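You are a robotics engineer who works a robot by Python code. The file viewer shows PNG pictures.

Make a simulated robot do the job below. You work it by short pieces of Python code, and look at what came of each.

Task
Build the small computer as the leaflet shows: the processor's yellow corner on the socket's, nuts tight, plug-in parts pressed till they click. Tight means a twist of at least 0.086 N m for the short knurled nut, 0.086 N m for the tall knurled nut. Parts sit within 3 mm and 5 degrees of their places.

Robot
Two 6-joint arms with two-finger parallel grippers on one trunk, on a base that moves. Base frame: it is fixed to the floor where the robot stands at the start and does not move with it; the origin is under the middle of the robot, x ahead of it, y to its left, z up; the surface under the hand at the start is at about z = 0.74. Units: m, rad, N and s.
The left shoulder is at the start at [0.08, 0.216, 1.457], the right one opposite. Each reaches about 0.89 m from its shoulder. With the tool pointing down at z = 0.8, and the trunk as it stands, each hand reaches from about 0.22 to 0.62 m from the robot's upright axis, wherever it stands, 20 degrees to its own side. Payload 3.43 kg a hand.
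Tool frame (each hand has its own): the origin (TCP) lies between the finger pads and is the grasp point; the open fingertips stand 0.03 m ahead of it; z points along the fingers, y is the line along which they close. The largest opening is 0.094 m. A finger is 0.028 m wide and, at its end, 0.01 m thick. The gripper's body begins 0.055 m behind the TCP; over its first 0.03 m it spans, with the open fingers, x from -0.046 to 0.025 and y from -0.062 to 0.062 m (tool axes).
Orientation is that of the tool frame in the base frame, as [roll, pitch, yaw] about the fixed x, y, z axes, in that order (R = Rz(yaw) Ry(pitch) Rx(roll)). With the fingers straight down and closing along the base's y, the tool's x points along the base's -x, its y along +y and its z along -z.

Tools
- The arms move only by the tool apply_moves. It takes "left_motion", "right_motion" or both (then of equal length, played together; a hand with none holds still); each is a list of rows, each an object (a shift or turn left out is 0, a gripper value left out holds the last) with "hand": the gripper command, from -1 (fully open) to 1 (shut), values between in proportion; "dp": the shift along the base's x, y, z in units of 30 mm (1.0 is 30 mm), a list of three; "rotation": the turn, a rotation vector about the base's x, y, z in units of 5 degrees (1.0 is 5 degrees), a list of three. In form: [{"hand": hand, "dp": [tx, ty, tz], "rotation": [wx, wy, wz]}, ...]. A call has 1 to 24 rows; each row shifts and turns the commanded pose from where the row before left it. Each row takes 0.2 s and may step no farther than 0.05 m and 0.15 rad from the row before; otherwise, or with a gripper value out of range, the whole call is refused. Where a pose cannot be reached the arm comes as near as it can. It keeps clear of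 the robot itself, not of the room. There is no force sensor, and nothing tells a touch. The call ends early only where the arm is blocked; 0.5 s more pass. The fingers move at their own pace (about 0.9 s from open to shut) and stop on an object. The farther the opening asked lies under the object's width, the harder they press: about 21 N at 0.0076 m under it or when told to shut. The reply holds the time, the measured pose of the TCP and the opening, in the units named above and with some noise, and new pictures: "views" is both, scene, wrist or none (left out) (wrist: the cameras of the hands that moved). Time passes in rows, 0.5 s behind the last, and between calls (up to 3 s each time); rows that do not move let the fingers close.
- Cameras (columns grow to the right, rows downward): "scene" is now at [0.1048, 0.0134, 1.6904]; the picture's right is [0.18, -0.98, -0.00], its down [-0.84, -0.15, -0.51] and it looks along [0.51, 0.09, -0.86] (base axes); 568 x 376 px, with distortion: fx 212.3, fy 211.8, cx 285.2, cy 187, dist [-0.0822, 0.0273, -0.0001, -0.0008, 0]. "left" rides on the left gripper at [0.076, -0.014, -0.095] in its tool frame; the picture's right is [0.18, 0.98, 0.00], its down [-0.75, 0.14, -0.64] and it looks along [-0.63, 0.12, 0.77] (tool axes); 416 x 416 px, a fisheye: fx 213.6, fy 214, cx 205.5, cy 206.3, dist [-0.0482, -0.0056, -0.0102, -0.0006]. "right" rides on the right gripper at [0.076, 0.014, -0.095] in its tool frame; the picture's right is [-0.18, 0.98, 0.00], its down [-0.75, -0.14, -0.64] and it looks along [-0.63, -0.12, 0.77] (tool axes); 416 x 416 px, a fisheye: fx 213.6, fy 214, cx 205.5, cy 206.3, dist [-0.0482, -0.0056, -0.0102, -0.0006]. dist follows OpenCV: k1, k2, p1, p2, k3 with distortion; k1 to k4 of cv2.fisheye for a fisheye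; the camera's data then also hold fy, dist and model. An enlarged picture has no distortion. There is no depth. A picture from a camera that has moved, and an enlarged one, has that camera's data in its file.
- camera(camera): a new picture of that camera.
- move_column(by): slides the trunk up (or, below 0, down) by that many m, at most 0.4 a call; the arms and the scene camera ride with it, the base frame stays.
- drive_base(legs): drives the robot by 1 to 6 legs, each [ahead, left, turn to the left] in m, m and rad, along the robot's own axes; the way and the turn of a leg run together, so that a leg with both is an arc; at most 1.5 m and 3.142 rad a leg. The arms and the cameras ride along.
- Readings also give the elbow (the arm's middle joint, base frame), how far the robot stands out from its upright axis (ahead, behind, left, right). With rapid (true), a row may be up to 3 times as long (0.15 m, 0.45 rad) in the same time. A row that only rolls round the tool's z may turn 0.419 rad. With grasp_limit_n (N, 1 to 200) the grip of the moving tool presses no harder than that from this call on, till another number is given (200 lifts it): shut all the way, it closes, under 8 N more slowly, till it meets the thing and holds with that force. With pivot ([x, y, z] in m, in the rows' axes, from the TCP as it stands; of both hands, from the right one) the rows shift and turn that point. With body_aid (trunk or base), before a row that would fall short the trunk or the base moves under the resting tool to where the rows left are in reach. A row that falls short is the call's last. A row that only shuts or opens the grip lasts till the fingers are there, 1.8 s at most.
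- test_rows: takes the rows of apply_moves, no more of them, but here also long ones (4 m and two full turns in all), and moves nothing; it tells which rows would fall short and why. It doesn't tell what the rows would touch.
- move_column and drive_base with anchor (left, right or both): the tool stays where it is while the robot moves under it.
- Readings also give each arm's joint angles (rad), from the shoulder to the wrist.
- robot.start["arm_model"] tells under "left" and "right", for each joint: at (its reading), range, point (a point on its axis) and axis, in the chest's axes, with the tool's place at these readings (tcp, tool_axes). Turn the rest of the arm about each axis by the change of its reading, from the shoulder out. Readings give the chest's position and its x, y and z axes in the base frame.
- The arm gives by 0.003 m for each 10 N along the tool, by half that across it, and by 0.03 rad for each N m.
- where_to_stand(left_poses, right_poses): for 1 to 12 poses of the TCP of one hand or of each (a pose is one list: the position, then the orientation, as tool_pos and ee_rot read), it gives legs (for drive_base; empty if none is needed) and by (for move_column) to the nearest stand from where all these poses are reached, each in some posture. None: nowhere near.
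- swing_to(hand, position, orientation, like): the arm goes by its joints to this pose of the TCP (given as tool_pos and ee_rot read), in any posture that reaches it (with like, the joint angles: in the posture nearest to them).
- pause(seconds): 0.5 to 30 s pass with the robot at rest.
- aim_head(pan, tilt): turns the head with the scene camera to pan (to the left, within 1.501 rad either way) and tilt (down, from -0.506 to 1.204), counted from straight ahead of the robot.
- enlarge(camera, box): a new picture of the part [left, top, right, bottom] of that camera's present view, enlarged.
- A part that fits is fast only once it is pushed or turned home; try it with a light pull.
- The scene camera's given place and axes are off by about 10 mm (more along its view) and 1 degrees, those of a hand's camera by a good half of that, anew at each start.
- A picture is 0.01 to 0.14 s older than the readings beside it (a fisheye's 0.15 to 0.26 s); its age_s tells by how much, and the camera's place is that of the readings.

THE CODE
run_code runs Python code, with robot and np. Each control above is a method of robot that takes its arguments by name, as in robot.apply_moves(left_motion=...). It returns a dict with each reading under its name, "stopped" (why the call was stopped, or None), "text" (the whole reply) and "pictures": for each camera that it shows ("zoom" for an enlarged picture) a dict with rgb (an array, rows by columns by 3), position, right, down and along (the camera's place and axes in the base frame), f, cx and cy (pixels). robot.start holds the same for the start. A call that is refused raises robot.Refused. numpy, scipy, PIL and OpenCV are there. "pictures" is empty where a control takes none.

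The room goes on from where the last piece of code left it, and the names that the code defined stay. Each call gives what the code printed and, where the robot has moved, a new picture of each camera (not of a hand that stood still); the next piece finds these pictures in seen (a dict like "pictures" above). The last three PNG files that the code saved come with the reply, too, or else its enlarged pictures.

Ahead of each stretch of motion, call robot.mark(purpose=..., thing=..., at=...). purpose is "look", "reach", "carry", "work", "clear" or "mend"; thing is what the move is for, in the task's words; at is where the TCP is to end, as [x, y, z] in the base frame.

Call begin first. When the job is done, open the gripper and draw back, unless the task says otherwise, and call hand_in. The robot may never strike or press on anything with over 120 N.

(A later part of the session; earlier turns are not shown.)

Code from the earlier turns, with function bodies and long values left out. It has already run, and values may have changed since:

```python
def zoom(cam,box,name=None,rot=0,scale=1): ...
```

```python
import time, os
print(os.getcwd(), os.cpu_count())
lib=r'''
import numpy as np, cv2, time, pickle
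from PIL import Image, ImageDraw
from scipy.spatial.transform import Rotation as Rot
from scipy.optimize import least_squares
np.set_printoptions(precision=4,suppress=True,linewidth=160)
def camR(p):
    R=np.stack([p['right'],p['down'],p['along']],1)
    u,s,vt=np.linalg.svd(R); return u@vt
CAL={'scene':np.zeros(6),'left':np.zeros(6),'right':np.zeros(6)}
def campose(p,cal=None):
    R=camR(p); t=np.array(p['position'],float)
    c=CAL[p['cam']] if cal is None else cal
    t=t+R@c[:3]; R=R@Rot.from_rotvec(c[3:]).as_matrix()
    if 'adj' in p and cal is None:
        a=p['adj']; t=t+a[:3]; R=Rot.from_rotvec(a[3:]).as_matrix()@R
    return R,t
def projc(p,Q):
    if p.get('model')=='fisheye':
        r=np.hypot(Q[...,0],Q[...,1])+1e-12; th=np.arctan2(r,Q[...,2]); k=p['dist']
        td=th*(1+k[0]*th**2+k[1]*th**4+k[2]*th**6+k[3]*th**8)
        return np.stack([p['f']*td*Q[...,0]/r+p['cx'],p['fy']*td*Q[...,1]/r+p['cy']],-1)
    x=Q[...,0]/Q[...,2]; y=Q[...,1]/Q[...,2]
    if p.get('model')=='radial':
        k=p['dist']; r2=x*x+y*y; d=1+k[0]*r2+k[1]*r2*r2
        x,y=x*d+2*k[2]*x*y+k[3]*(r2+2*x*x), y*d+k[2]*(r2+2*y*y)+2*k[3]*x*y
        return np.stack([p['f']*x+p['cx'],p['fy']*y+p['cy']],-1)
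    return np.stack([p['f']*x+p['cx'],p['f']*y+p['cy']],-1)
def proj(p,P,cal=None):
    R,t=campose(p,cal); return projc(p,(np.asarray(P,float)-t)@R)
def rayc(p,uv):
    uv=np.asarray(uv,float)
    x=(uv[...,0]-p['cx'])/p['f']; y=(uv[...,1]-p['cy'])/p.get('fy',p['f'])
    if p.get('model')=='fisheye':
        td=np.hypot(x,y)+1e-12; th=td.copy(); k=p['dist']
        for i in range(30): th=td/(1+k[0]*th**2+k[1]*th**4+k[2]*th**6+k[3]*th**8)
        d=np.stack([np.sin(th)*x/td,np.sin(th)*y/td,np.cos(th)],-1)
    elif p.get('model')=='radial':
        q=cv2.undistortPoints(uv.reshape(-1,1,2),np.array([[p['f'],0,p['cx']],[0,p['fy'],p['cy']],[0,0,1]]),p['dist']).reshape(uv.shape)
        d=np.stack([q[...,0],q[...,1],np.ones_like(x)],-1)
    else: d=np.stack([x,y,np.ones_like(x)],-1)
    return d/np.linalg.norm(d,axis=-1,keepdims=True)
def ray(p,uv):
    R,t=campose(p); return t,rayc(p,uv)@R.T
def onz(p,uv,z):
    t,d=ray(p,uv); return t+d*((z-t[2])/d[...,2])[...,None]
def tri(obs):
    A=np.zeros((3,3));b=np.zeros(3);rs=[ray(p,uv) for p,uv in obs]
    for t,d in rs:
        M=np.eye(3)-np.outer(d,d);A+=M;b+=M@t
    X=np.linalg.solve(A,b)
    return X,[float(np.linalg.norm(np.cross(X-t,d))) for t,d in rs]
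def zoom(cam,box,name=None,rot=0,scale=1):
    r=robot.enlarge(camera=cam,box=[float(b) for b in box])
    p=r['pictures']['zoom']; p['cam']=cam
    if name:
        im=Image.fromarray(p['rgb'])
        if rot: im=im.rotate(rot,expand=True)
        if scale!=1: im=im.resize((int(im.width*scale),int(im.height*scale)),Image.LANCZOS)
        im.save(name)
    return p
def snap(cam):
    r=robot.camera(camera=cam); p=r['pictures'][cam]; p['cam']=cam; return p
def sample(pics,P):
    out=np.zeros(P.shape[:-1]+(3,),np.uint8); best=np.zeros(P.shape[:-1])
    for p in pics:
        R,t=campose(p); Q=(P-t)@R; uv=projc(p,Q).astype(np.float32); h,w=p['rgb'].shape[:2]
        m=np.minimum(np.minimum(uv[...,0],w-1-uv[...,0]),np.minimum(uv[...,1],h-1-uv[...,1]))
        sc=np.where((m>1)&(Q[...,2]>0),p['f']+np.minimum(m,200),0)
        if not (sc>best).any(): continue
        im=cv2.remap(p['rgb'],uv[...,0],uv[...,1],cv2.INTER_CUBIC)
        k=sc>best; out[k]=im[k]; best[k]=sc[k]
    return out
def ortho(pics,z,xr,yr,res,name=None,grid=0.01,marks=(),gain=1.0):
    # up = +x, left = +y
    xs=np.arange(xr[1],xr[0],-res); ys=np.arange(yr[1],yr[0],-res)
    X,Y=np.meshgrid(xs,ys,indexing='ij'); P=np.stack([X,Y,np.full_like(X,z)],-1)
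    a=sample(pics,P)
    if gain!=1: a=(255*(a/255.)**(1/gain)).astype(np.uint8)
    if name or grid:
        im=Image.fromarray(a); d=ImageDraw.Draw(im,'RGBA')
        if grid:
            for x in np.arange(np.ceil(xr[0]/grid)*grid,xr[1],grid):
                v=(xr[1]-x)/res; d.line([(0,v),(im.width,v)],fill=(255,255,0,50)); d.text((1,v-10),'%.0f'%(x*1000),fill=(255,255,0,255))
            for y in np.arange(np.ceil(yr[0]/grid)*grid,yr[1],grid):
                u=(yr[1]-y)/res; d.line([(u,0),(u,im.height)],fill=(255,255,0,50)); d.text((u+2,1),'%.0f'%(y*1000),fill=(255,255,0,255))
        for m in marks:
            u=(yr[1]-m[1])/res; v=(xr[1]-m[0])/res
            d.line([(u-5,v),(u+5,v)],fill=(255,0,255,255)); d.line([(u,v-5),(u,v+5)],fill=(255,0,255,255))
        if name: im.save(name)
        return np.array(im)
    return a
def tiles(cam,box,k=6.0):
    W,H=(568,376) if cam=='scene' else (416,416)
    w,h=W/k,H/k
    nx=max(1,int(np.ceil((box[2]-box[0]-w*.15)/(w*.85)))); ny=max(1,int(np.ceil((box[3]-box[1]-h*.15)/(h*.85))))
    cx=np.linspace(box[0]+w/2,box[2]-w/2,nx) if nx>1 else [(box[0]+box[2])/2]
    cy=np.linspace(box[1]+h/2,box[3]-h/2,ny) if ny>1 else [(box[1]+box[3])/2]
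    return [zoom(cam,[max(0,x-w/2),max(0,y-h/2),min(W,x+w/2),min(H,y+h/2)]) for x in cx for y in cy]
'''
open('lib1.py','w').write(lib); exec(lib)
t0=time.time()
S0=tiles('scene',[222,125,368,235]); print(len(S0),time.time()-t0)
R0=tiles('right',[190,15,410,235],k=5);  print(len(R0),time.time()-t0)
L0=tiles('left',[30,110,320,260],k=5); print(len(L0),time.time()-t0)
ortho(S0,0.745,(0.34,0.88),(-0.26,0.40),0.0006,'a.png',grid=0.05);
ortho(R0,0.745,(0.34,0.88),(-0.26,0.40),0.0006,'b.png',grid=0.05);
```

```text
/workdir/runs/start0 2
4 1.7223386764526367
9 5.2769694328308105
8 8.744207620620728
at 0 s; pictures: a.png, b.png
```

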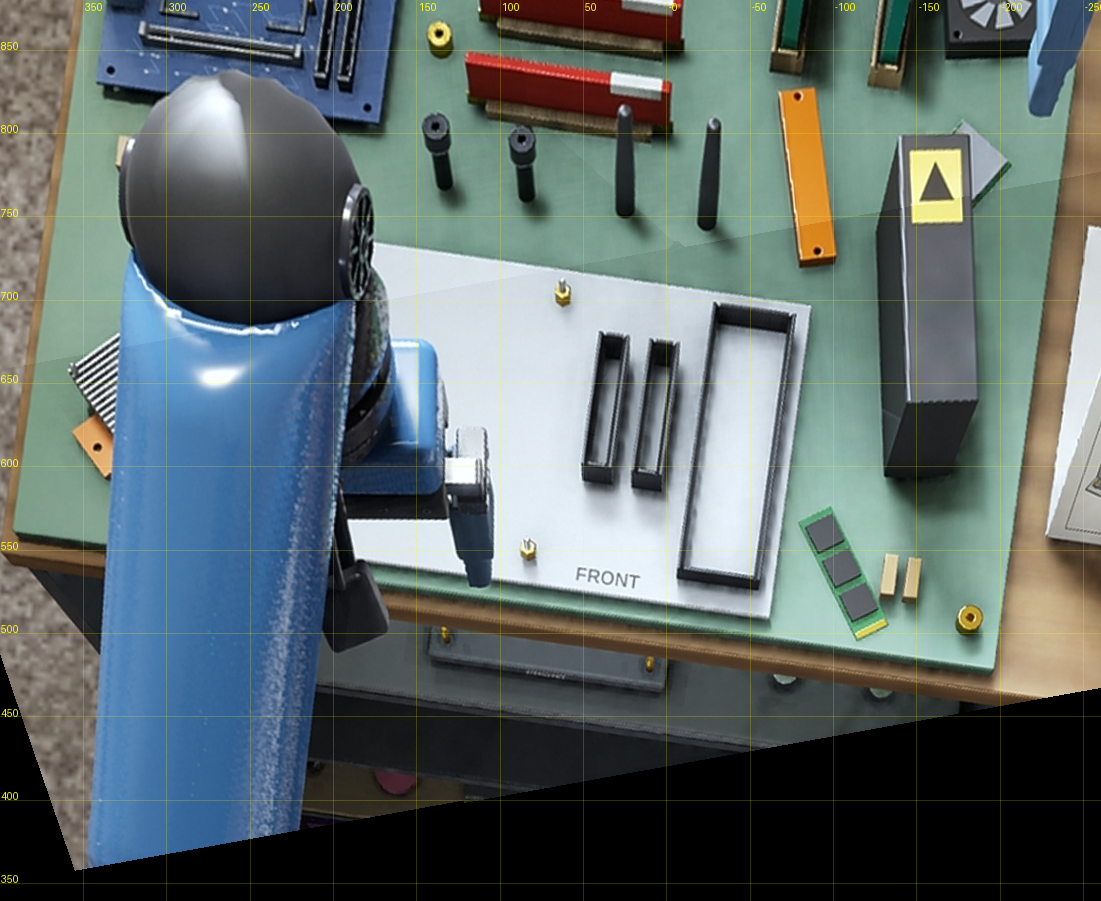

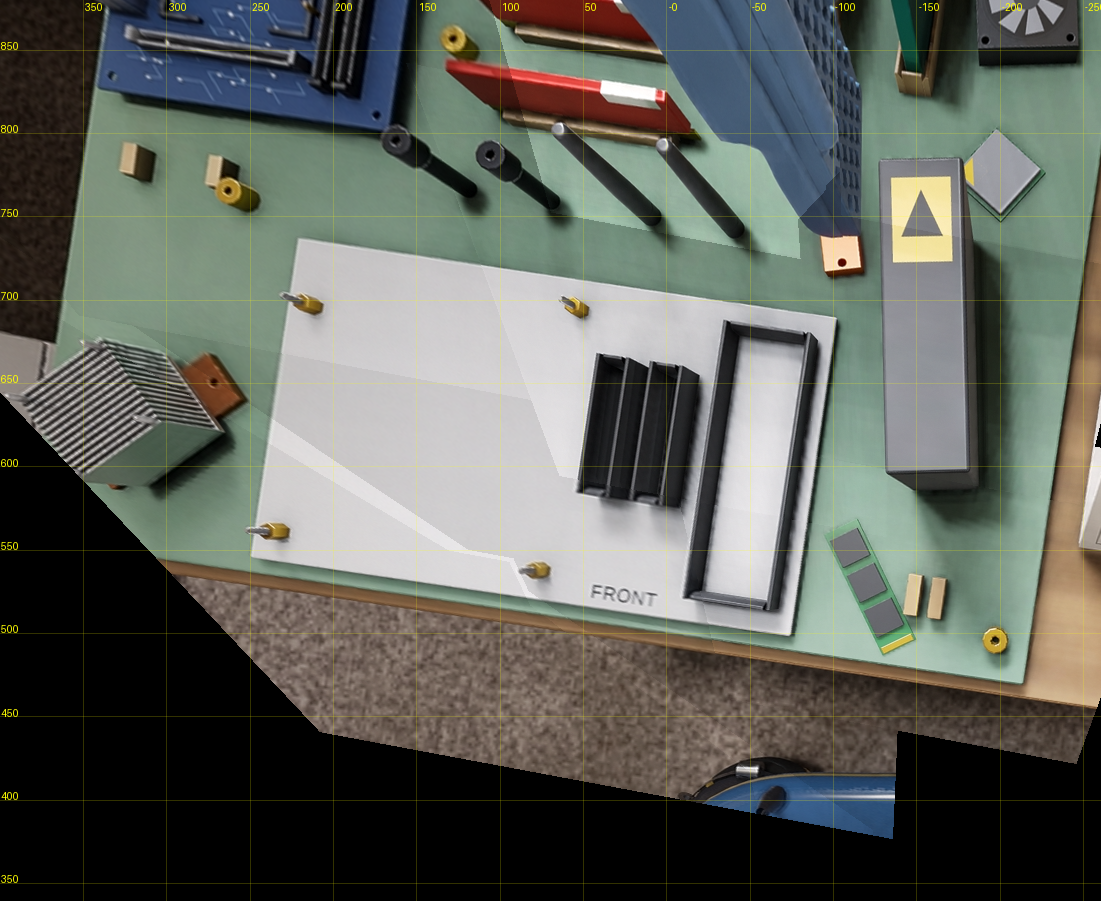

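```python
ortho(S0,0.745,(0.70,1.12),(-0.28,0.40),0.0006,'a.png',grid=0.05);
p=zoom('left',[50,110,190,250],'b.png',rot=180,scale=2)
p=zoom('scene',[240,80,480,240],'c.png',scale=2)
```

```text
at 0 s; pictures: a.png, b.png, c.png
```

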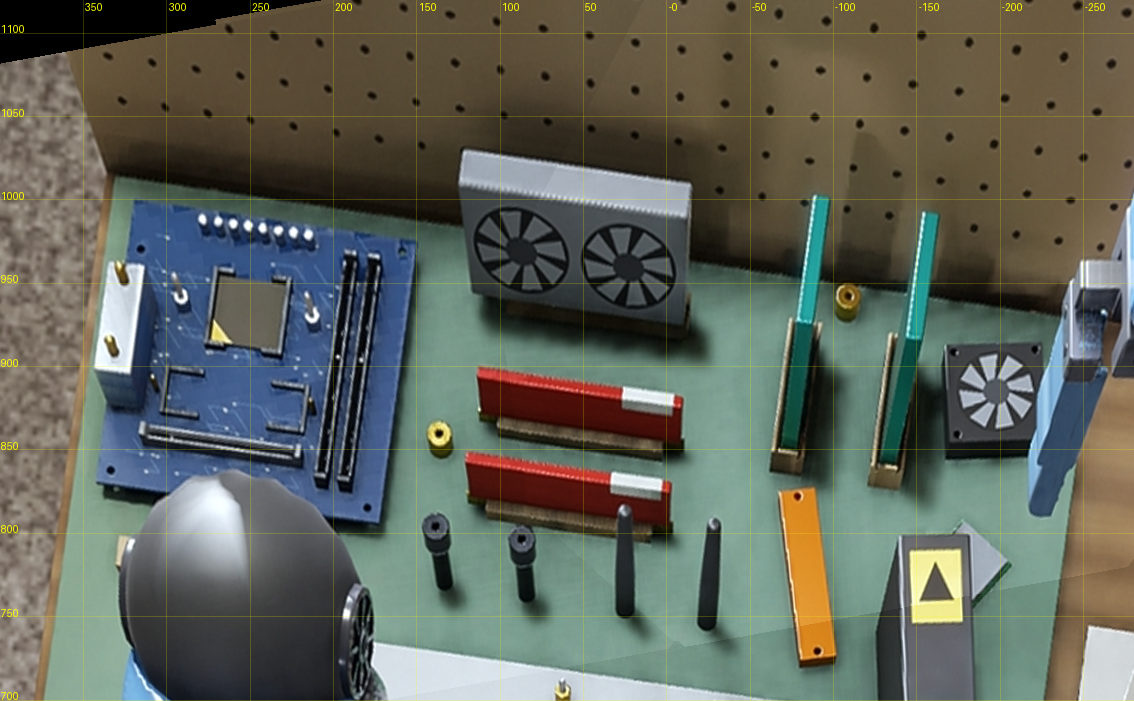

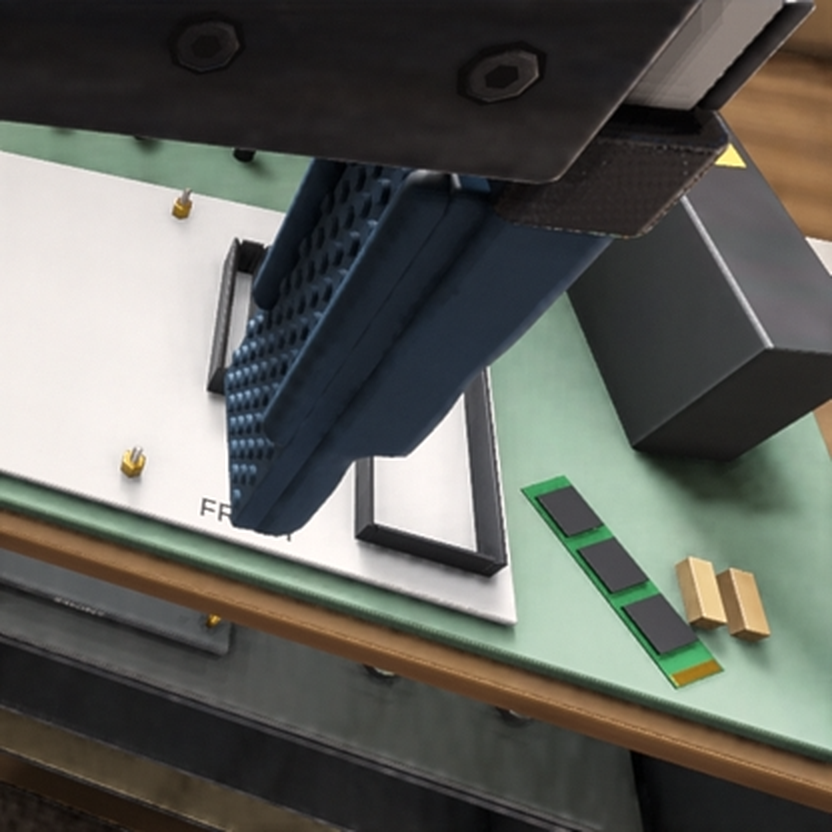

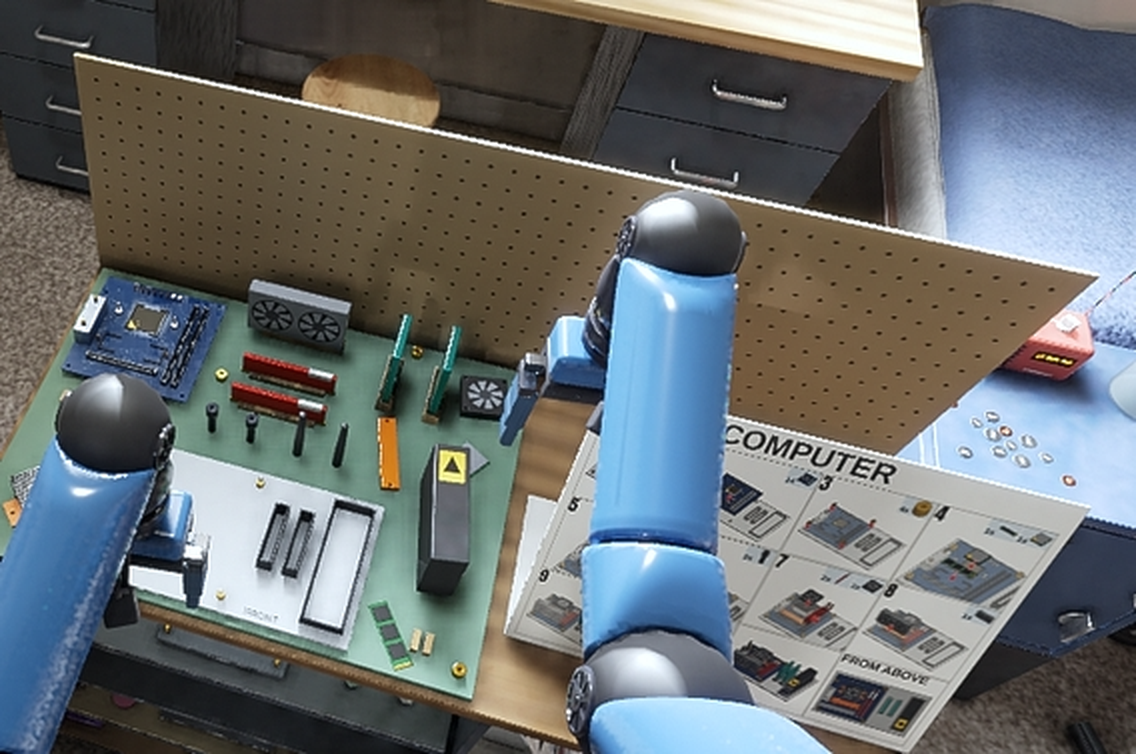

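```python
for i in range(3):
    r=robot.camera(camera='left'); p=r['pictures']['left']; print(r['text'],list(r.keys()),p['position'],p['along'],p['right'])
lib=r'''
AM=robot.start['arm_model']
def fk(side,q,full=False):
    m=AM[side]; R=np.eye(3); t=np.zeros(3); pts=[]
    for i in range(7):
        a=np.array(m['axis'][i]); pt=np.array(m['point'][i]); pts.append(R@pt+t)
        if np.linalg.norm(a)<.5: continue
        Ri=Rot.from_rotvec(a/np.linalg.norm(a)*(q[i]-m['at'][i])).as_matrix()
        t=t+R@(pt-Ri@pt); R=R@Ri
    P=R@np.array(m['tcp'])+t; Rt=R@np.array(m['tool_axes']).T
    return (P,Rt,pts) if full else (P,Rt)
IDX=[0,1,3,4,5,6]
def ik(side,P,R,q0,chest,head=0.0,bound=True):
    Rc=Rot.from_euler('z',head).as_matrix(); Pl=Rc.T@(np.array(P)-chest); Rl=Rc.T@R
    rg=np.array(AM[side]['range'])[IDX]
    def f(x):
        q=np.zeros(7); q[IDX]=x; p,r=fk(side,q)
        return np.r_[p-Pl,0.2*Rot.from_matrix(r@Rl.T).as_rotvec()]
    x0=np.clip(np.array(q0)[IDX],rg[:,0]+1e-4,rg[:,1]-1e-4)
    s=least_squares(f,x0,bounds=(rg[:,0],rg[:,1])) if bound else least_squares(f,x0)
    q=np.zeros(7); q[IDX]=s.x
    return q,np.linalg.norm(s.fun)
RD=np.diag([-1.,1,-1])
def Rz(a): return Rot.from_euler('z',a,degrees=True).as_matrix()
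def Rdown(yaw,tilt=0,lean=0):
    # yaw: direction (deg) the camera looks in; tilt>0: fingers point that way forward
    return Rz(yaw)@Rot.from_euler('y',-tilt,degrees=True).as_matrix()@Rot.from_euler('x',lean,degrees=True).as_matrix()@RD
'''
open('lib2.py','w').write(lib); exec(lib)
for cz in [1.456,1.40,1.35,1.30,1.25,1.2]:
    s=''
    for z in [0.775,0.90]:
        ok=[]
        for d in np.arange(0.1,0.85,0.01):
            q,e=ik('left',[0.0796+d,0.2157,z],Rdown(0),[0,0.5,0,1.2,0,-1.7,0],np.array([0,0,cz]))
            if e<1e-3: ok.append(d)
        s+=' z=%.3f: %.2f..%.2f'%(z,min(ok),max(ok))
    print(cz,s)
```

```text
taken ['stopped', 'text', 'taken', 'pictures'] [0.3631 0.1216 1.0835] [ 0.6312  0.1188 -0.7665] [-0.1839  0.983   0.0008]
taken ['stopped', 'text', 'taken', 'pictures'] [0.3631 0.1216 1.0835] [ 0.6312  0.1188 -0.7665] [-0.1839  0.983   0.0008]
taken ['stopped', 'text', 'taken', 'pictures'] [0.3631 0.1216 1.0835] [ 0.6312  0.1188 -0.7665] [-0.1839  0.983   0.0008]
1.456  z=0.775: 0.10..0.49 z=0.900: 0.10..0.58
1.4  z=0.775: 0.10..0.54 z=0.900: 0.10..0.61
1.35  z=0.775: 0.10..0.57 z=0.900: 0.11..0.64
1.3  z=0.775: 0.10..0.60 z=0.900: 0.52..0.65
1.25  z=0.775: 0.10..0.62 z=0.900: 0.58..0.66
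1.2  z=0.775: 0.48..0.64 z=0.900: 0.61..0.67
at 0 s; pictures: none, as the robot has not moved
```

```python
def pose(P,R): return [float(x) for x in P]+[float(x) for x in Rot.from_matrix(R).as_euler('xyz')]
for lp,rp in [([pose([0.895,0.31,0.80],Rdown(-8))],None),(None,[pose([0.935,-0.115,0.78],Rdown(-8))]),(None,[pose([0.92,0.045,0.82],Rdown(-8))]),(None,[pose([0.88,-0.2,0.78],Rdown(-8))]),
   ([pose([0.895,0.31,0.80],Rdown(-8)),pose([0.56,0.23,0.80],Rdown(-8))],[pose([0.88,-0.2,0.78],Rdown(-8)),pose([0.5,-0.19,0.78],Rdown(-8))])]:
    kw={}
    if lp: kw['left_poses']=lp
    if rp: kw['right_poses']=rp
    r=robot.where_to_stand(**kw); print(r['text'])
p=zoom('left',[90,0,300,210],'a.png',rot=180,scale=2)
p=zoom('scene',[230,190,420,316],'b.png',scale=1.6)
```

```text
legs: [[0.15, 0.15, 0.0], [0.0, 0.0, -0.524]]
by: -0.3
legs: [[0.15, -0.075, 0.0], [0.0, 0.0, 1.047]]
by: -0.3
legs: [[0.15, 0.075, 0.0], [0.0, 0.0, 1.047]]
by: -0.2
legs: [[0.15, -0.075, 0.0], [0.0, 0.0, 0.524]]
by: -0.3
legs: None
by: None
at 0 s; pictures: scene, a.png, b.png
```

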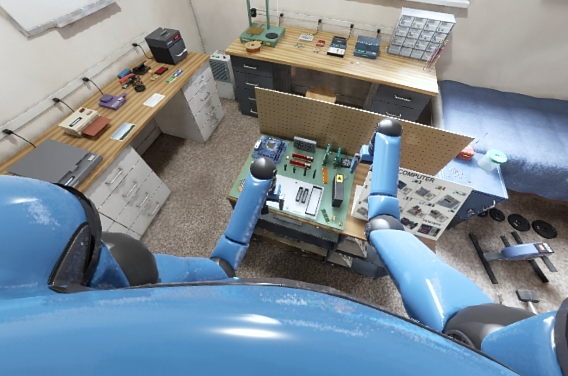

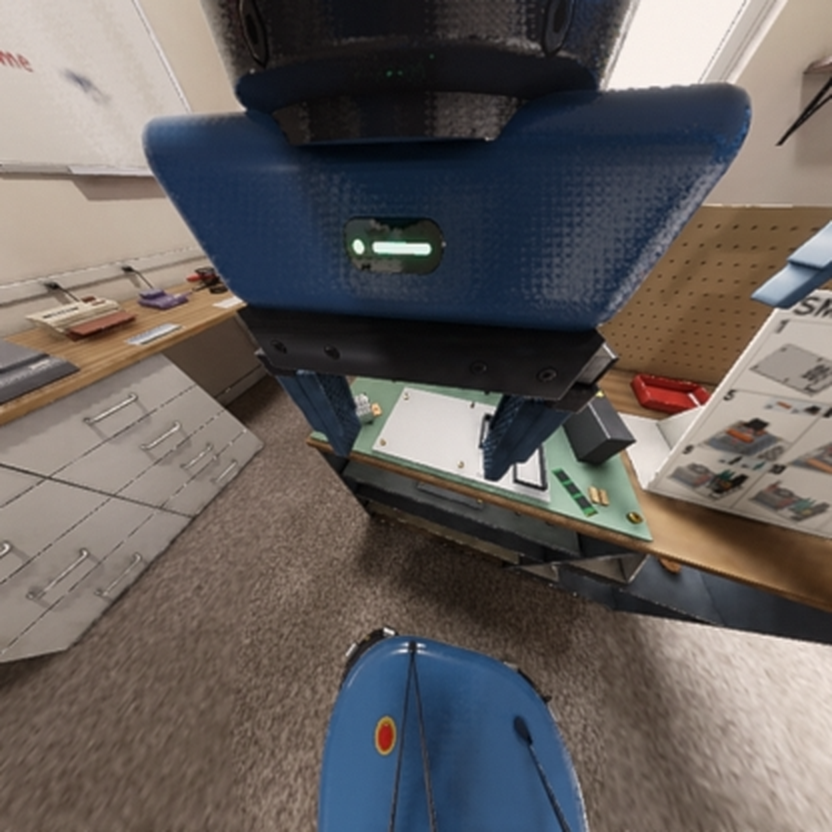

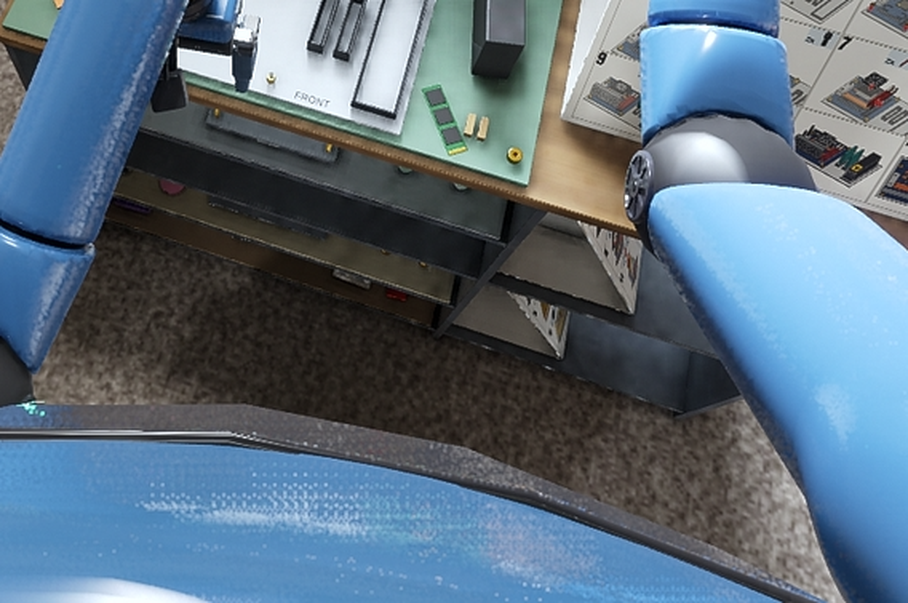

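```python
pl=zoom('left',[90,0,300,150]); pr=zoom('right',[130,0,330,90]); 
sl=snap('left'); sr=snap('right')
a=ortho([pl,sl],0.10,(0.1,0.7),(-0.5,0.5),0.001,grid=0.05,gain=1.4)
b=ortho([pr,sr],0.10,(0.1,0.7),(-0.5,0.5),0.001,grid=0.05,gain=1.4)
Image.fromarray(np.vstack([a,b[250:]])).save('a.png')
```

```text
at 0 s; pictures: a.png
```

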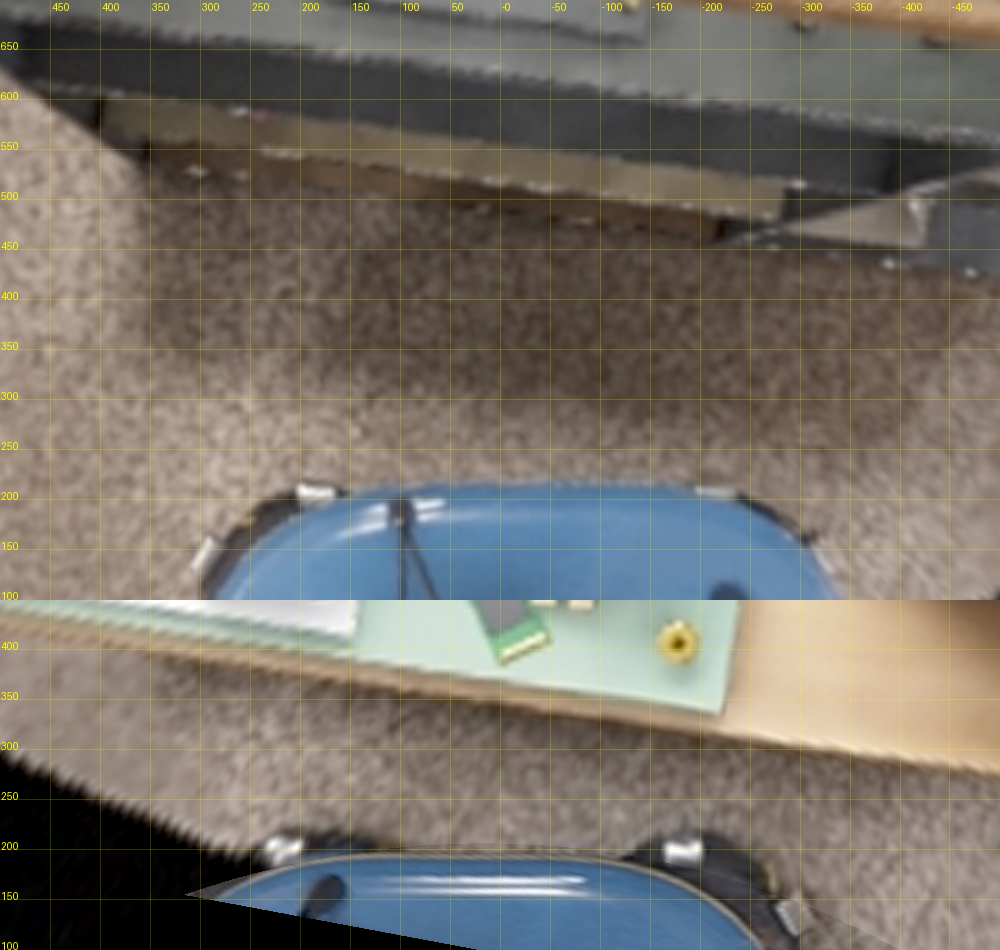

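```python
ss=snap('scene')
lib=r'''
def patch(pics,X,half,res,ax=None):
    n=int(round(half/res)); g=np.arange(-n,n+1)*res
    a,b=(np.array([-1.,0,0]),np.array([0,-1.,0])) if ax is None else ax
    P=np.asarray(X,float)+g[:,None,None]*a+g[None,:,None]*b
    return sample(pics,P)
def prep(a,s=1.0):
    a=a.astype(np.float32); return cv2.GaussianBlur(a,(0,0),s)
def match(A,B,X,half=0.008,search=0.02,res=0.0003,XB=None,ax=None,s=1.0):
    XB=np.asarray(X if XB is None else XB,float)
    a=prep(patch(A,X,half,res,ax),s); b=prep(patch(B,XB,half+search,res,ax),s)
    c=cv2.matchTemplate(b,a,cv2.TM_CCOEFF_NORMED); _,mx,_,(j,i)=cv2.minMaxLoc(c)
    di=dj=0
    if 0<i<c.shape[0]-1 and 0<j<c.shape[1]-1:
        di=.5*(c[i-1,j]-c[i+1,j])/(c[i-1,j]-2*c[i,j]+c[i+1,j]); dj=.5*(c[i,j-1]-c[i,j+1])/(c[i,j-1]-2*c[i,j]+c[i,j+1])
    else: mx=0
    e1,e2=(np.array([-1.,0,0]),np.array([0,-1.,0])) if ax is None else ax
    return XB+e1*(i+di-(c.shape[0]-1)/2)*res+e2*(j+dj-(c.shape[1]-1)/2)*res,mx
def dirc(pics,X):
    R,t=campose(pics[0]); d=(np.asarray(X)-t)@R; return d/np.linalg.norm(d)
def trip(obs):
    A=np.zeros((3,3));b=np.zeros(3);rs=[]
    for pics,X in obs:
        R,t=campose(pics[0]); d=np.asarray(X)-t; d/=np.linalg.norm(d); rs.append((t,d))
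        M=np.eye(3)-np.outer(d,d);A+=M;b+=M@t
    X=np.linalg.solve(A,b)
    return X,np.array([float(np.linalg.norm(np.cross(X-t,d))) for t,d in rs])
'''
open('lib3.py','w').write(lib); exec(lib)
pts={'matFR':(0.479,-0.195),'trayFR':(0.509,-0.062),'trayBR':(0.696,-0.086),'front':(0.533,0.035),'ssd1':(0.56,-0.095),'ssd3':(0.517,-0.115),'nutFR':(0.51,-0.182),'covhole':(0.729,-0.09),'fanh':(0.858,-0.174),'cputip':(0.781,-0.2),'mbh1':(0.815,0.179),'mbh2':(0.838,0.333),'mbtri':(0.918,0.268),'psulab':(0.772,-0.161),'ramlab':(0.829,0.018),'mbh3':(0.967,0.16)}
for k,v in pts.items():
    X=np.r_[v,0.745]; 
    Y,sc=match(S0,R0,X,half=0.009 if k not in('front','psulab','ramlab') else 0.022,search=0.025,res=0.0004)
    Z,sc2=match(S0,L0,X,half=0.009 if k not in('front','psulab','ramlab') else 0.022,search=0.025,res=0.0004)
    print(k,X,Y,round(sc,2),*trip([(S0,X),(R0,Y)]),'|',Z,round(sc2,2))
a=ortho(L0,0.745,(0.44,0.80),(-0.26,0.40),0.0006,'a.png',grid=0.05)
p=zoom('right',[100,180,320,400],'b.png',rot=180,scale=2)
```

```text
matFR [ 0.479 -0.195  0.745] [ 0.4708 -0.2124  0.745 ] 0.91 [ 0.4748 -0.2034  0.7482] [0.0095 0.0095] | [ 0.4698 -0.2124  0.745 ] 0.84
trayFR [ 0.509 -0.062  0.745] [ 0.4988 -0.0748  0.745 ] 0.79 [ 0.5034 -0.0681  0.7453] [0.008 0.008] | [ 0.4982 -0.0799  0.745 ] 0.91
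trayBR [ 0.696 -0.086  0.745] [ 0.689  -0.1011  0.745 ] 0.93 [ 0.7022 -0.0913  0.7245] [0.0066 0.0066] | [ 0.708  -0.0608  0.745 ] 0
front [0.533 0.035 0.745] [0.5229 0.0253 0.745 ] 0.87 [0.5274 0.0308 0.745 ] [0.0066 0.0066] | [0.5258 0.0541 0.745 ] 0.83
ssd1 [ 0.56  -0.095  0.745] [ 0.5514 -0.1108  0.745 ] 0.81 [ 0.5567 -0.1022  0.7394] [0.0087 0.0087] | [ 0.5505 -0.1123  0.745 ] 0.85
ssd3 [ 0.517 -0.115  0.745] [ 0.5284 -0.1205  0.745 ] 0.87 [ 0.5266 -0.1169  0.7246] [0.0012 0.0012] | [ 0.5274 -0.1224  0.745 ] 0.77
nutFR [ 0.51  -0.182  0.745] [ 0.4965 -0.1976  0.745 ] 0.69 [ 0.5018 -0.1889  0.7556] [0.0098 0.0098] | [ 0.5008 -0.2072  0.745 ] 0
covhole [ 0.729 -0.09   0.745] [ 0.7221 -0.1051  0.745 ] 0.86 [ 0.739  -0.0951  0.7201] [0.006 0.006] | [ 0.7461 -0.1131  0.745 ] 0.49
fanh [ 0.858 -0.174  0.745] [ 0.8543 -0.1913  0.745 ] 0.86 [ 0.9123 -0.188   0.6739] [0.0019 0.0019] | [ 0.8666 -0.1577  0.745 ] 0.63
cputip [ 0.781 -0.2    0.745] [ 0.7757 -0.2197  0.745 ] 0.96 [ 0.8215 -0.218   0.678 ] [0.007 0.007] | [ 0.7929 -0.1881  0.745 ] 0.59
mbh1 [0.815 0.179 0.745] [0.8105 0.1734 0.745 ] 0.94 [0.8162 0.1795 0.7401] [0.002 0.002] | [0.7998 0.2042 0.745 ] 0
mbh2 [0.838 0.333 0.745] [0.8354 0.3326 0.745 ] 0.69 [0.8362 0.3325 0.7457] [0.001 0.001] | [0.8128 0.3486 0.745 ] 0
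mbtri [0.918 0.268 0.745] [0.9171 0.2665 0.745 ] 0.92 [0.9188 0.2683 0.7436] [0.0003 0.0003] | [0.9432 0.2932 0.745 ] 0
psulab [ 0.772 -0.161  0.745] [ 0.755  -0.1521  0.745 ] 0.64 [ 0.7395 -0.1555  0.7836] [0.0047 0.0047] | [ 0.7659 -0.1754  0.745 ] 0.14
ramlab [0.829 0.018 0.745] [0.8242 0.0232 0.745 ] 0.84 [0.819  0.0178 0.7553] [0.0017 0.0017] | [ 0.8142 -0.0072  0.745 ] 0
mbh3 [0.967 0.16  0.745] [0.9663 0.1522 0.745 ] 0.72 [0.9768 0.1616 0.7347] [0.0003 0.0003] | [0.9922 0.1852 0.745 ] 0
at 0 s; pictures: a.png, b.png
```

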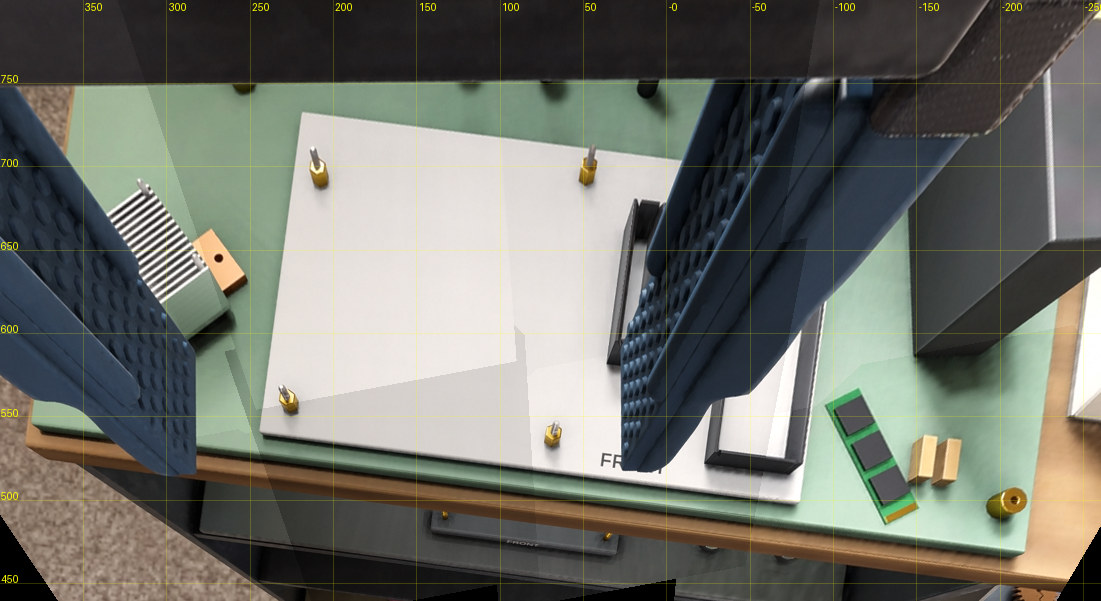

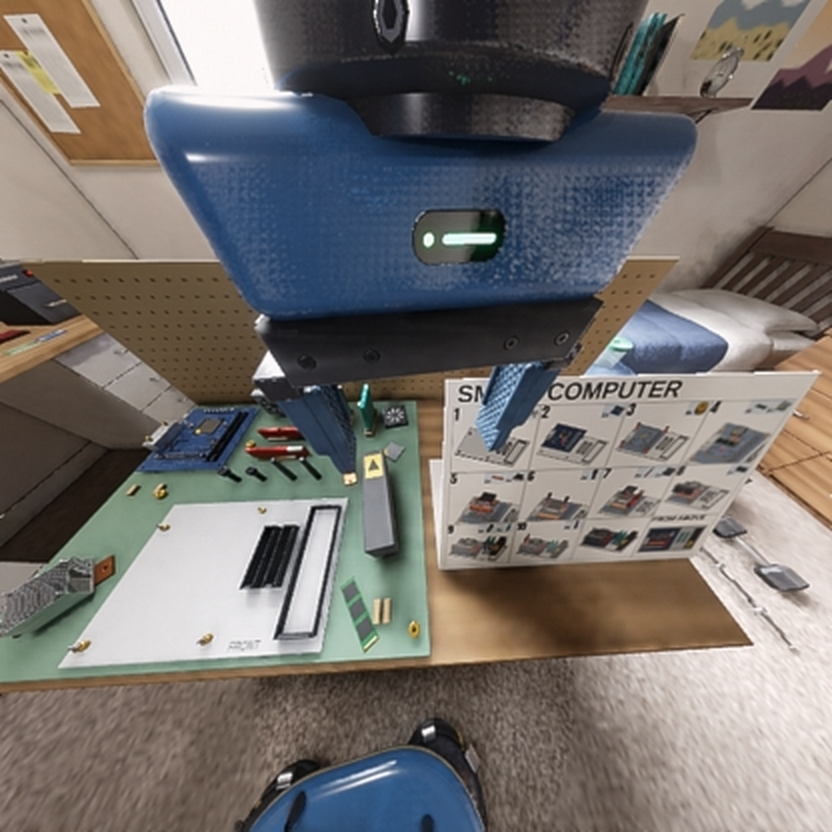

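```python
pR=p
def unrot(u,v,s,W=416,H=416): return np.array([W-1-(u+.5)/s+.5,H-1-(v+.5)/s+.5])
def uns(u,v,s): return np.array([(u+.5)/s-.5,(v+.5)/s-.5])
pS=zoom('scene',[240,80,480,240])
# rough correspondences (points on z=.745 as each camera sees them)
obs=[]
def add(**kw):
    obs.append({k:dirc({'s':S0,'r':R0,'l':L0}[k],np.r_[v,0.745][:3]) for k,v in kw.items()})
add(s=(0.479,-0.195),r=(0.4708,-0.2124),l=(0.4698,-0.2124))
add(s=(0.509,-0.062),r=(0.4988,-0.0748),l=(0.4982,-0.0799))
add(s=(0.696,-0.086),r=(0.689,-0.1011)); add(s=(0.533,0.035),r=(0.5229,0.0253))
add(s=(0.56,-0.095),r=(0.5514,-0.1108),l=(0.5505,-0.1123)); add(s=(0.729,-0.09),r=(0.7221,-0.1051))
add(s=(0.858,-0.174),r=(0.8543,-0.1913)); add(s=(0.781,-0.2),r=(0.7757,-0.2197))
add(s=(0.815,0.179),r=(0.8105,0.1734)); add(s=(0.838,0.333),r=(0.8354,0.3326)); add(s=(0.918,0.268),r=(0.9171,0.2665)); add(s=(0.967,0.16),r=(0.9663,0.1522))
add(r=(0.7365,0.2205),l=(0.732,0.2185)); add(r=(0.546,0.249),l=(0.5412,0.2432)); add(r=(0.651,0.2715),l=(0.6447,0.2685))
obs.append({'r':rayc(pR,unrot(679,257,2)),'s':rayc(pS,uns(1095,273,2))})
obs.append({'r':rayc(pR,unrot(820,371,2)),'s':rayc(pS,uns(1089,506,2))})
obs.append({'r':rayc(pR,unrot(752,644,2)),'s':rayc(pS,uns(1089,506,2))}); obs.pop()
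obs.append({'r':rayc(pR,unrot(441,569,2)),'s':rayc(pS,uns(504,635,2))})
PK={'s':S0[0],'r':R0[0],'l':L0[0]}; KS=['s','r','l']
def res(x):
    cal=dict(zip(KS,x[:18].reshape(3,6))); X=x[18:].reshape(-1,3); out=[]
    for o,P in zip(obs,X):
        for k,d in o.items():
            R,t=campose(PK[k],cal[k]); q=(P-t)@R; out.append((q/np.linalg.norm(q)-d)/0.001)
    out.append(cal['s']/np.r_[.008,.008,.012,.012,.012,.012]); 
    for k in 'rl': out.append(cal[k]/np.r_[.004,.004,.005,.006,.006,.006])
    return np.concatenate(out)
X0=np.array([trip([([PK[k]],campose(PK[k])[1]+campose(PK[k])[0]@d) for k,d in o.items()])[0] for o in obs])
s=least_squares(res,np.r_[np.zeros(18),X0.ravel()],loss='soft_l1')
print(s.cost,s.x[:18].reshape(3,6)); print(s.x[18:].reshape(-1,3))
CAL['scene'],CAL['right'],CAL['left']=s.x[:18].reshape(3,6)
print('leaflet TL on its height',onz(pR,unrot(445,379,2),s.x[18:].reshape(-1,3)[-2,2]))
```

```text
8.231659203546807 [[ 0.0013  0.002  -0.0122 -0.0066  0.0112 -0.0004]
 [ 0.0009 -0.0019 -0.0001 -0.0003  0.0056 -0.007 ]
 [-0.001   0.0019  0.0014 -0.0004 -0.0029  0.0056]]
[[ 0.4699 -0.2121  0.7457]
 [ 0.4972 -0.0769  0.7513]
 [ 0.683  -0.1017  0.7542]
 [ 0.5203  0.0198  0.7542]
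 [ 0.5494 -0.1109  0.7487]
 [ 0.7145 -0.1058  0.756 ]
 [ 0.8365 -0.1886  0.7647]
 [ 0.7691 -0.2165  0.7531]
 [ 0.7948  0.1603  0.7607]
 [ 0.8165  0.3115  0.7616]
 [ 0.8932  0.2466  0.7637]
 [ 0.9433  0.1406  0.7615]
 [ 0.7276  0.2142  0.7521]
 [ 0.5407  0.2395  0.7526]
 [ 0.6435  0.2643  0.7511]
 [ 0.8718 -0.7092  1.0556]
 [ 0.6419 -0.6813  1.0003]
 [ 0.55   -0.25    0.7422]]
leaflet TL on its height [ 0.7013 -0.2676  1.0003]
at 0 s; pictures: 060_zoom.png
```

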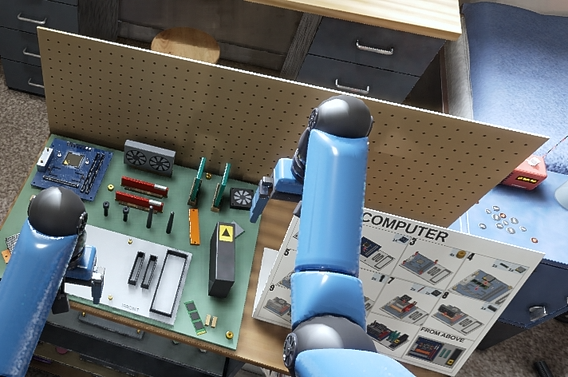

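```python
lib=r'''
TH=-7.8; RBW=Rz(TH); OB=np.array([0.470,-0.212,0.])
def W(pB): return (np.asarray(pB,float)-OB)@RBW
def B(pW): return np.asarray(pW,float)@RBW.T+OB
def rawpose(p):
    if 'Rw' in p: return p['Rw'],p['tw']
    return RBW.T@camR(p),W(p['position'])
def campose(p,cal=None):
    R,t=rawpose(p)
    c=CAL[p['cam']] if cal is None else cal
    t=t+R@c[:3]; R=R@Rot.from_rotvec(c[3:]).as_matrix()
    a=ADJ.get(pkey(p))
    if a is not None and cal is None:
        t=t+a[:3]; R=Rot.from_rotvec(a[3:]).as_matrix()@R
    return R,t
ADJ={}
def pkey(p): return (p['cam'],)+tuple(np.round(p['position'],4))+tuple(np.round(p['along'],4))
'''
open('lib4.py','w').write(lib); exec(lib)
ortho(S0,0.752,(-0.02,0.56),(-0.04,0.61),0.0006,'a.png',grid=0.05);
ortho(R0,0.752,(0.2,0.52),(-0.04,0.61),0.0006,'b.png',grid=0.05);
print(W([0.8718,-0.7092,1.0556]),W([0.7013,-0.2676,1.0]),W([0.55,-0.25,0.742]),W([0,0,0]),W(robot.start['left_tool_pos']),W(robot.start['right_tool_pos']))
```

```text
[ 0.4656 -0.4381  1.0556] [ 0.2367 -0.0237  1.    ] [ 0.0844 -0.0268  0.742 ] [-0.4944  0.1463  0.    ] [-0.0758  0.3376  0.989 ] [0.1552 0.0086 1.0417]
at 0 s; pictures: a.png, b.png
```

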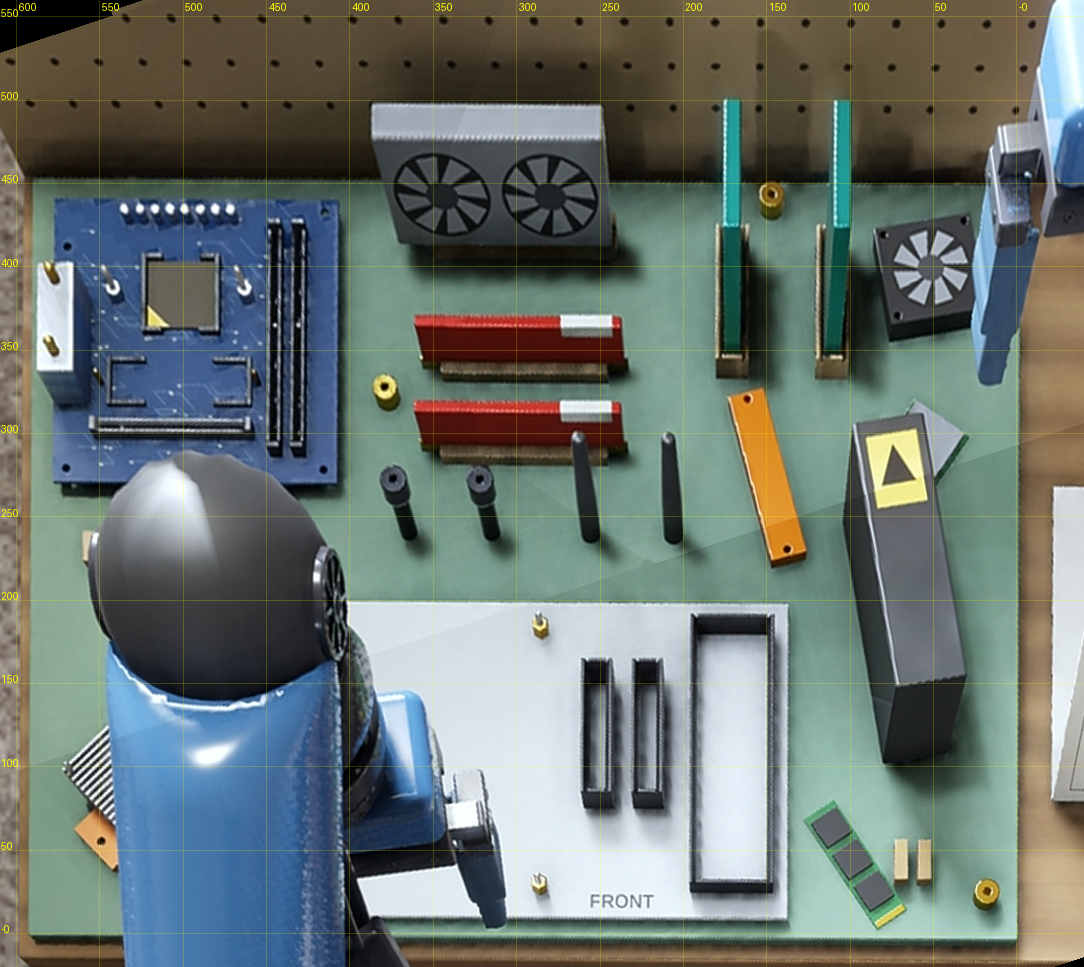

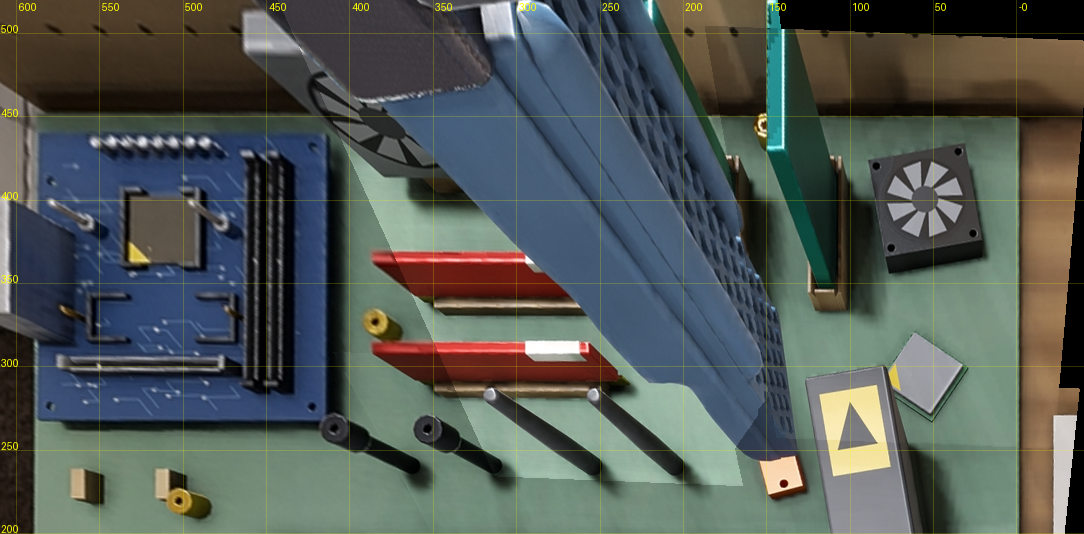

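```python
lib=r'''
def toolpose(r,side):
    return RBW.T@Rot.from_euler('xyz',r[side+'_ee_rot']).as_matrix(),W(r[side+'_tool_pos'])
def planeview(pics,O,a,b,ar,br,res,name=None,grid=0.01,gain=1.0,marks=()):
    # rows run along a from ar[0] to ar[1], columns along b from br[0] to br[1]
    sa=np.sign(ar[1]-ar[0]); sb=np.sign(br[1]-br[0])
    A=np.arange(ar[0],ar[1],sa*res); Bb=np.arange(br[0],br[1],sb*res)
    im=sample(pics,np.asarray(O,float)+A[:,None,None]*np.asarray(a,float)+Bb[None,:,None]*np.asarray(b,float))
    if gain!=1: im=(255*(im/255.)**(1/gain)).astype(np.uint8)
    im=Image.fromarray(im); d=ImageDraw.Draw(im,'RGBA')
    if grid:
        for x in np.arange(np.ceil(min(ar)/grid)*grid,max(ar),grid):
            v=abs(x-ar[0])/res; d.line([(0,v),(im.width,v)],fill=(255,255,0,50)); d.text((1,v-10),'%.0f'%(x*1000),fill=(255,255,0,255))
        for y in np.arange(np.ceil(min(br)/grid)*grid,max(br),grid):
            u=abs(y-br[0])/res; d.line([(u,0),(u,im.height)],fill=(255,255,0,50)); d.text((u+2,1),'%.0f'%(y*1000),fill=(255,255,0,255))
    for m in marks:
        u=(m[1]-br[0])*sb/res; v=(m[0]-ar[0])*sa/res
        d.line([(u-5,v),(u+5,v)],fill=(255,0,255,255)); d.line([(u,v-5),(u,v+5)],fill=(255,0,255,255))
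    if name: im.save(name)
    return np.array(im)
def stack(ims,name,ax=1):
    n=max(i.shape[1-ax] for i in ims)
    ims=[np.pad(i,((0,n-i.shape[0] if ax==1 else 4),(0,4 if ax==1 else n-i.shape[1]),(0,0))) for i in ims]
    Image.fromarray(np.concatenate(ims,ax)).save(name)
'''
open('lib5.py','w').write(lib); exec(lib)
RL,PL=toolpose(robot.start,'left'); RR,PR=toolpose(robot.start,'right')
Rg=tiles('right',[40,120,370,400],k=2.5)
Sg=tiles('scene',[345,110,420,200])
a=planeview(Rg,PR+0.014*RR[:,0],RR[:,2],RR[:,1],(-0.14,0.04),(0.085,-0.085),0.0003,gain=1.4)
b=planeview(Sg,PR+0.055*RR[:,1],RR[:,2],RR[:,0],(-0.28,0.04),(0.1,-0.1),0.0005,gain=1.2)
stack([a,b],'a.png')
Lg=tiles('left',[0,180,110,330],k=4)
p=zoom('scene',[345,115,415,185],'b.png',scale=1.6)
p=zoom('scene',[240,152,300,222],'c.png',scale=1.6)
```

```text
at 0 s; pictures: a.png, b.png, c.png
```

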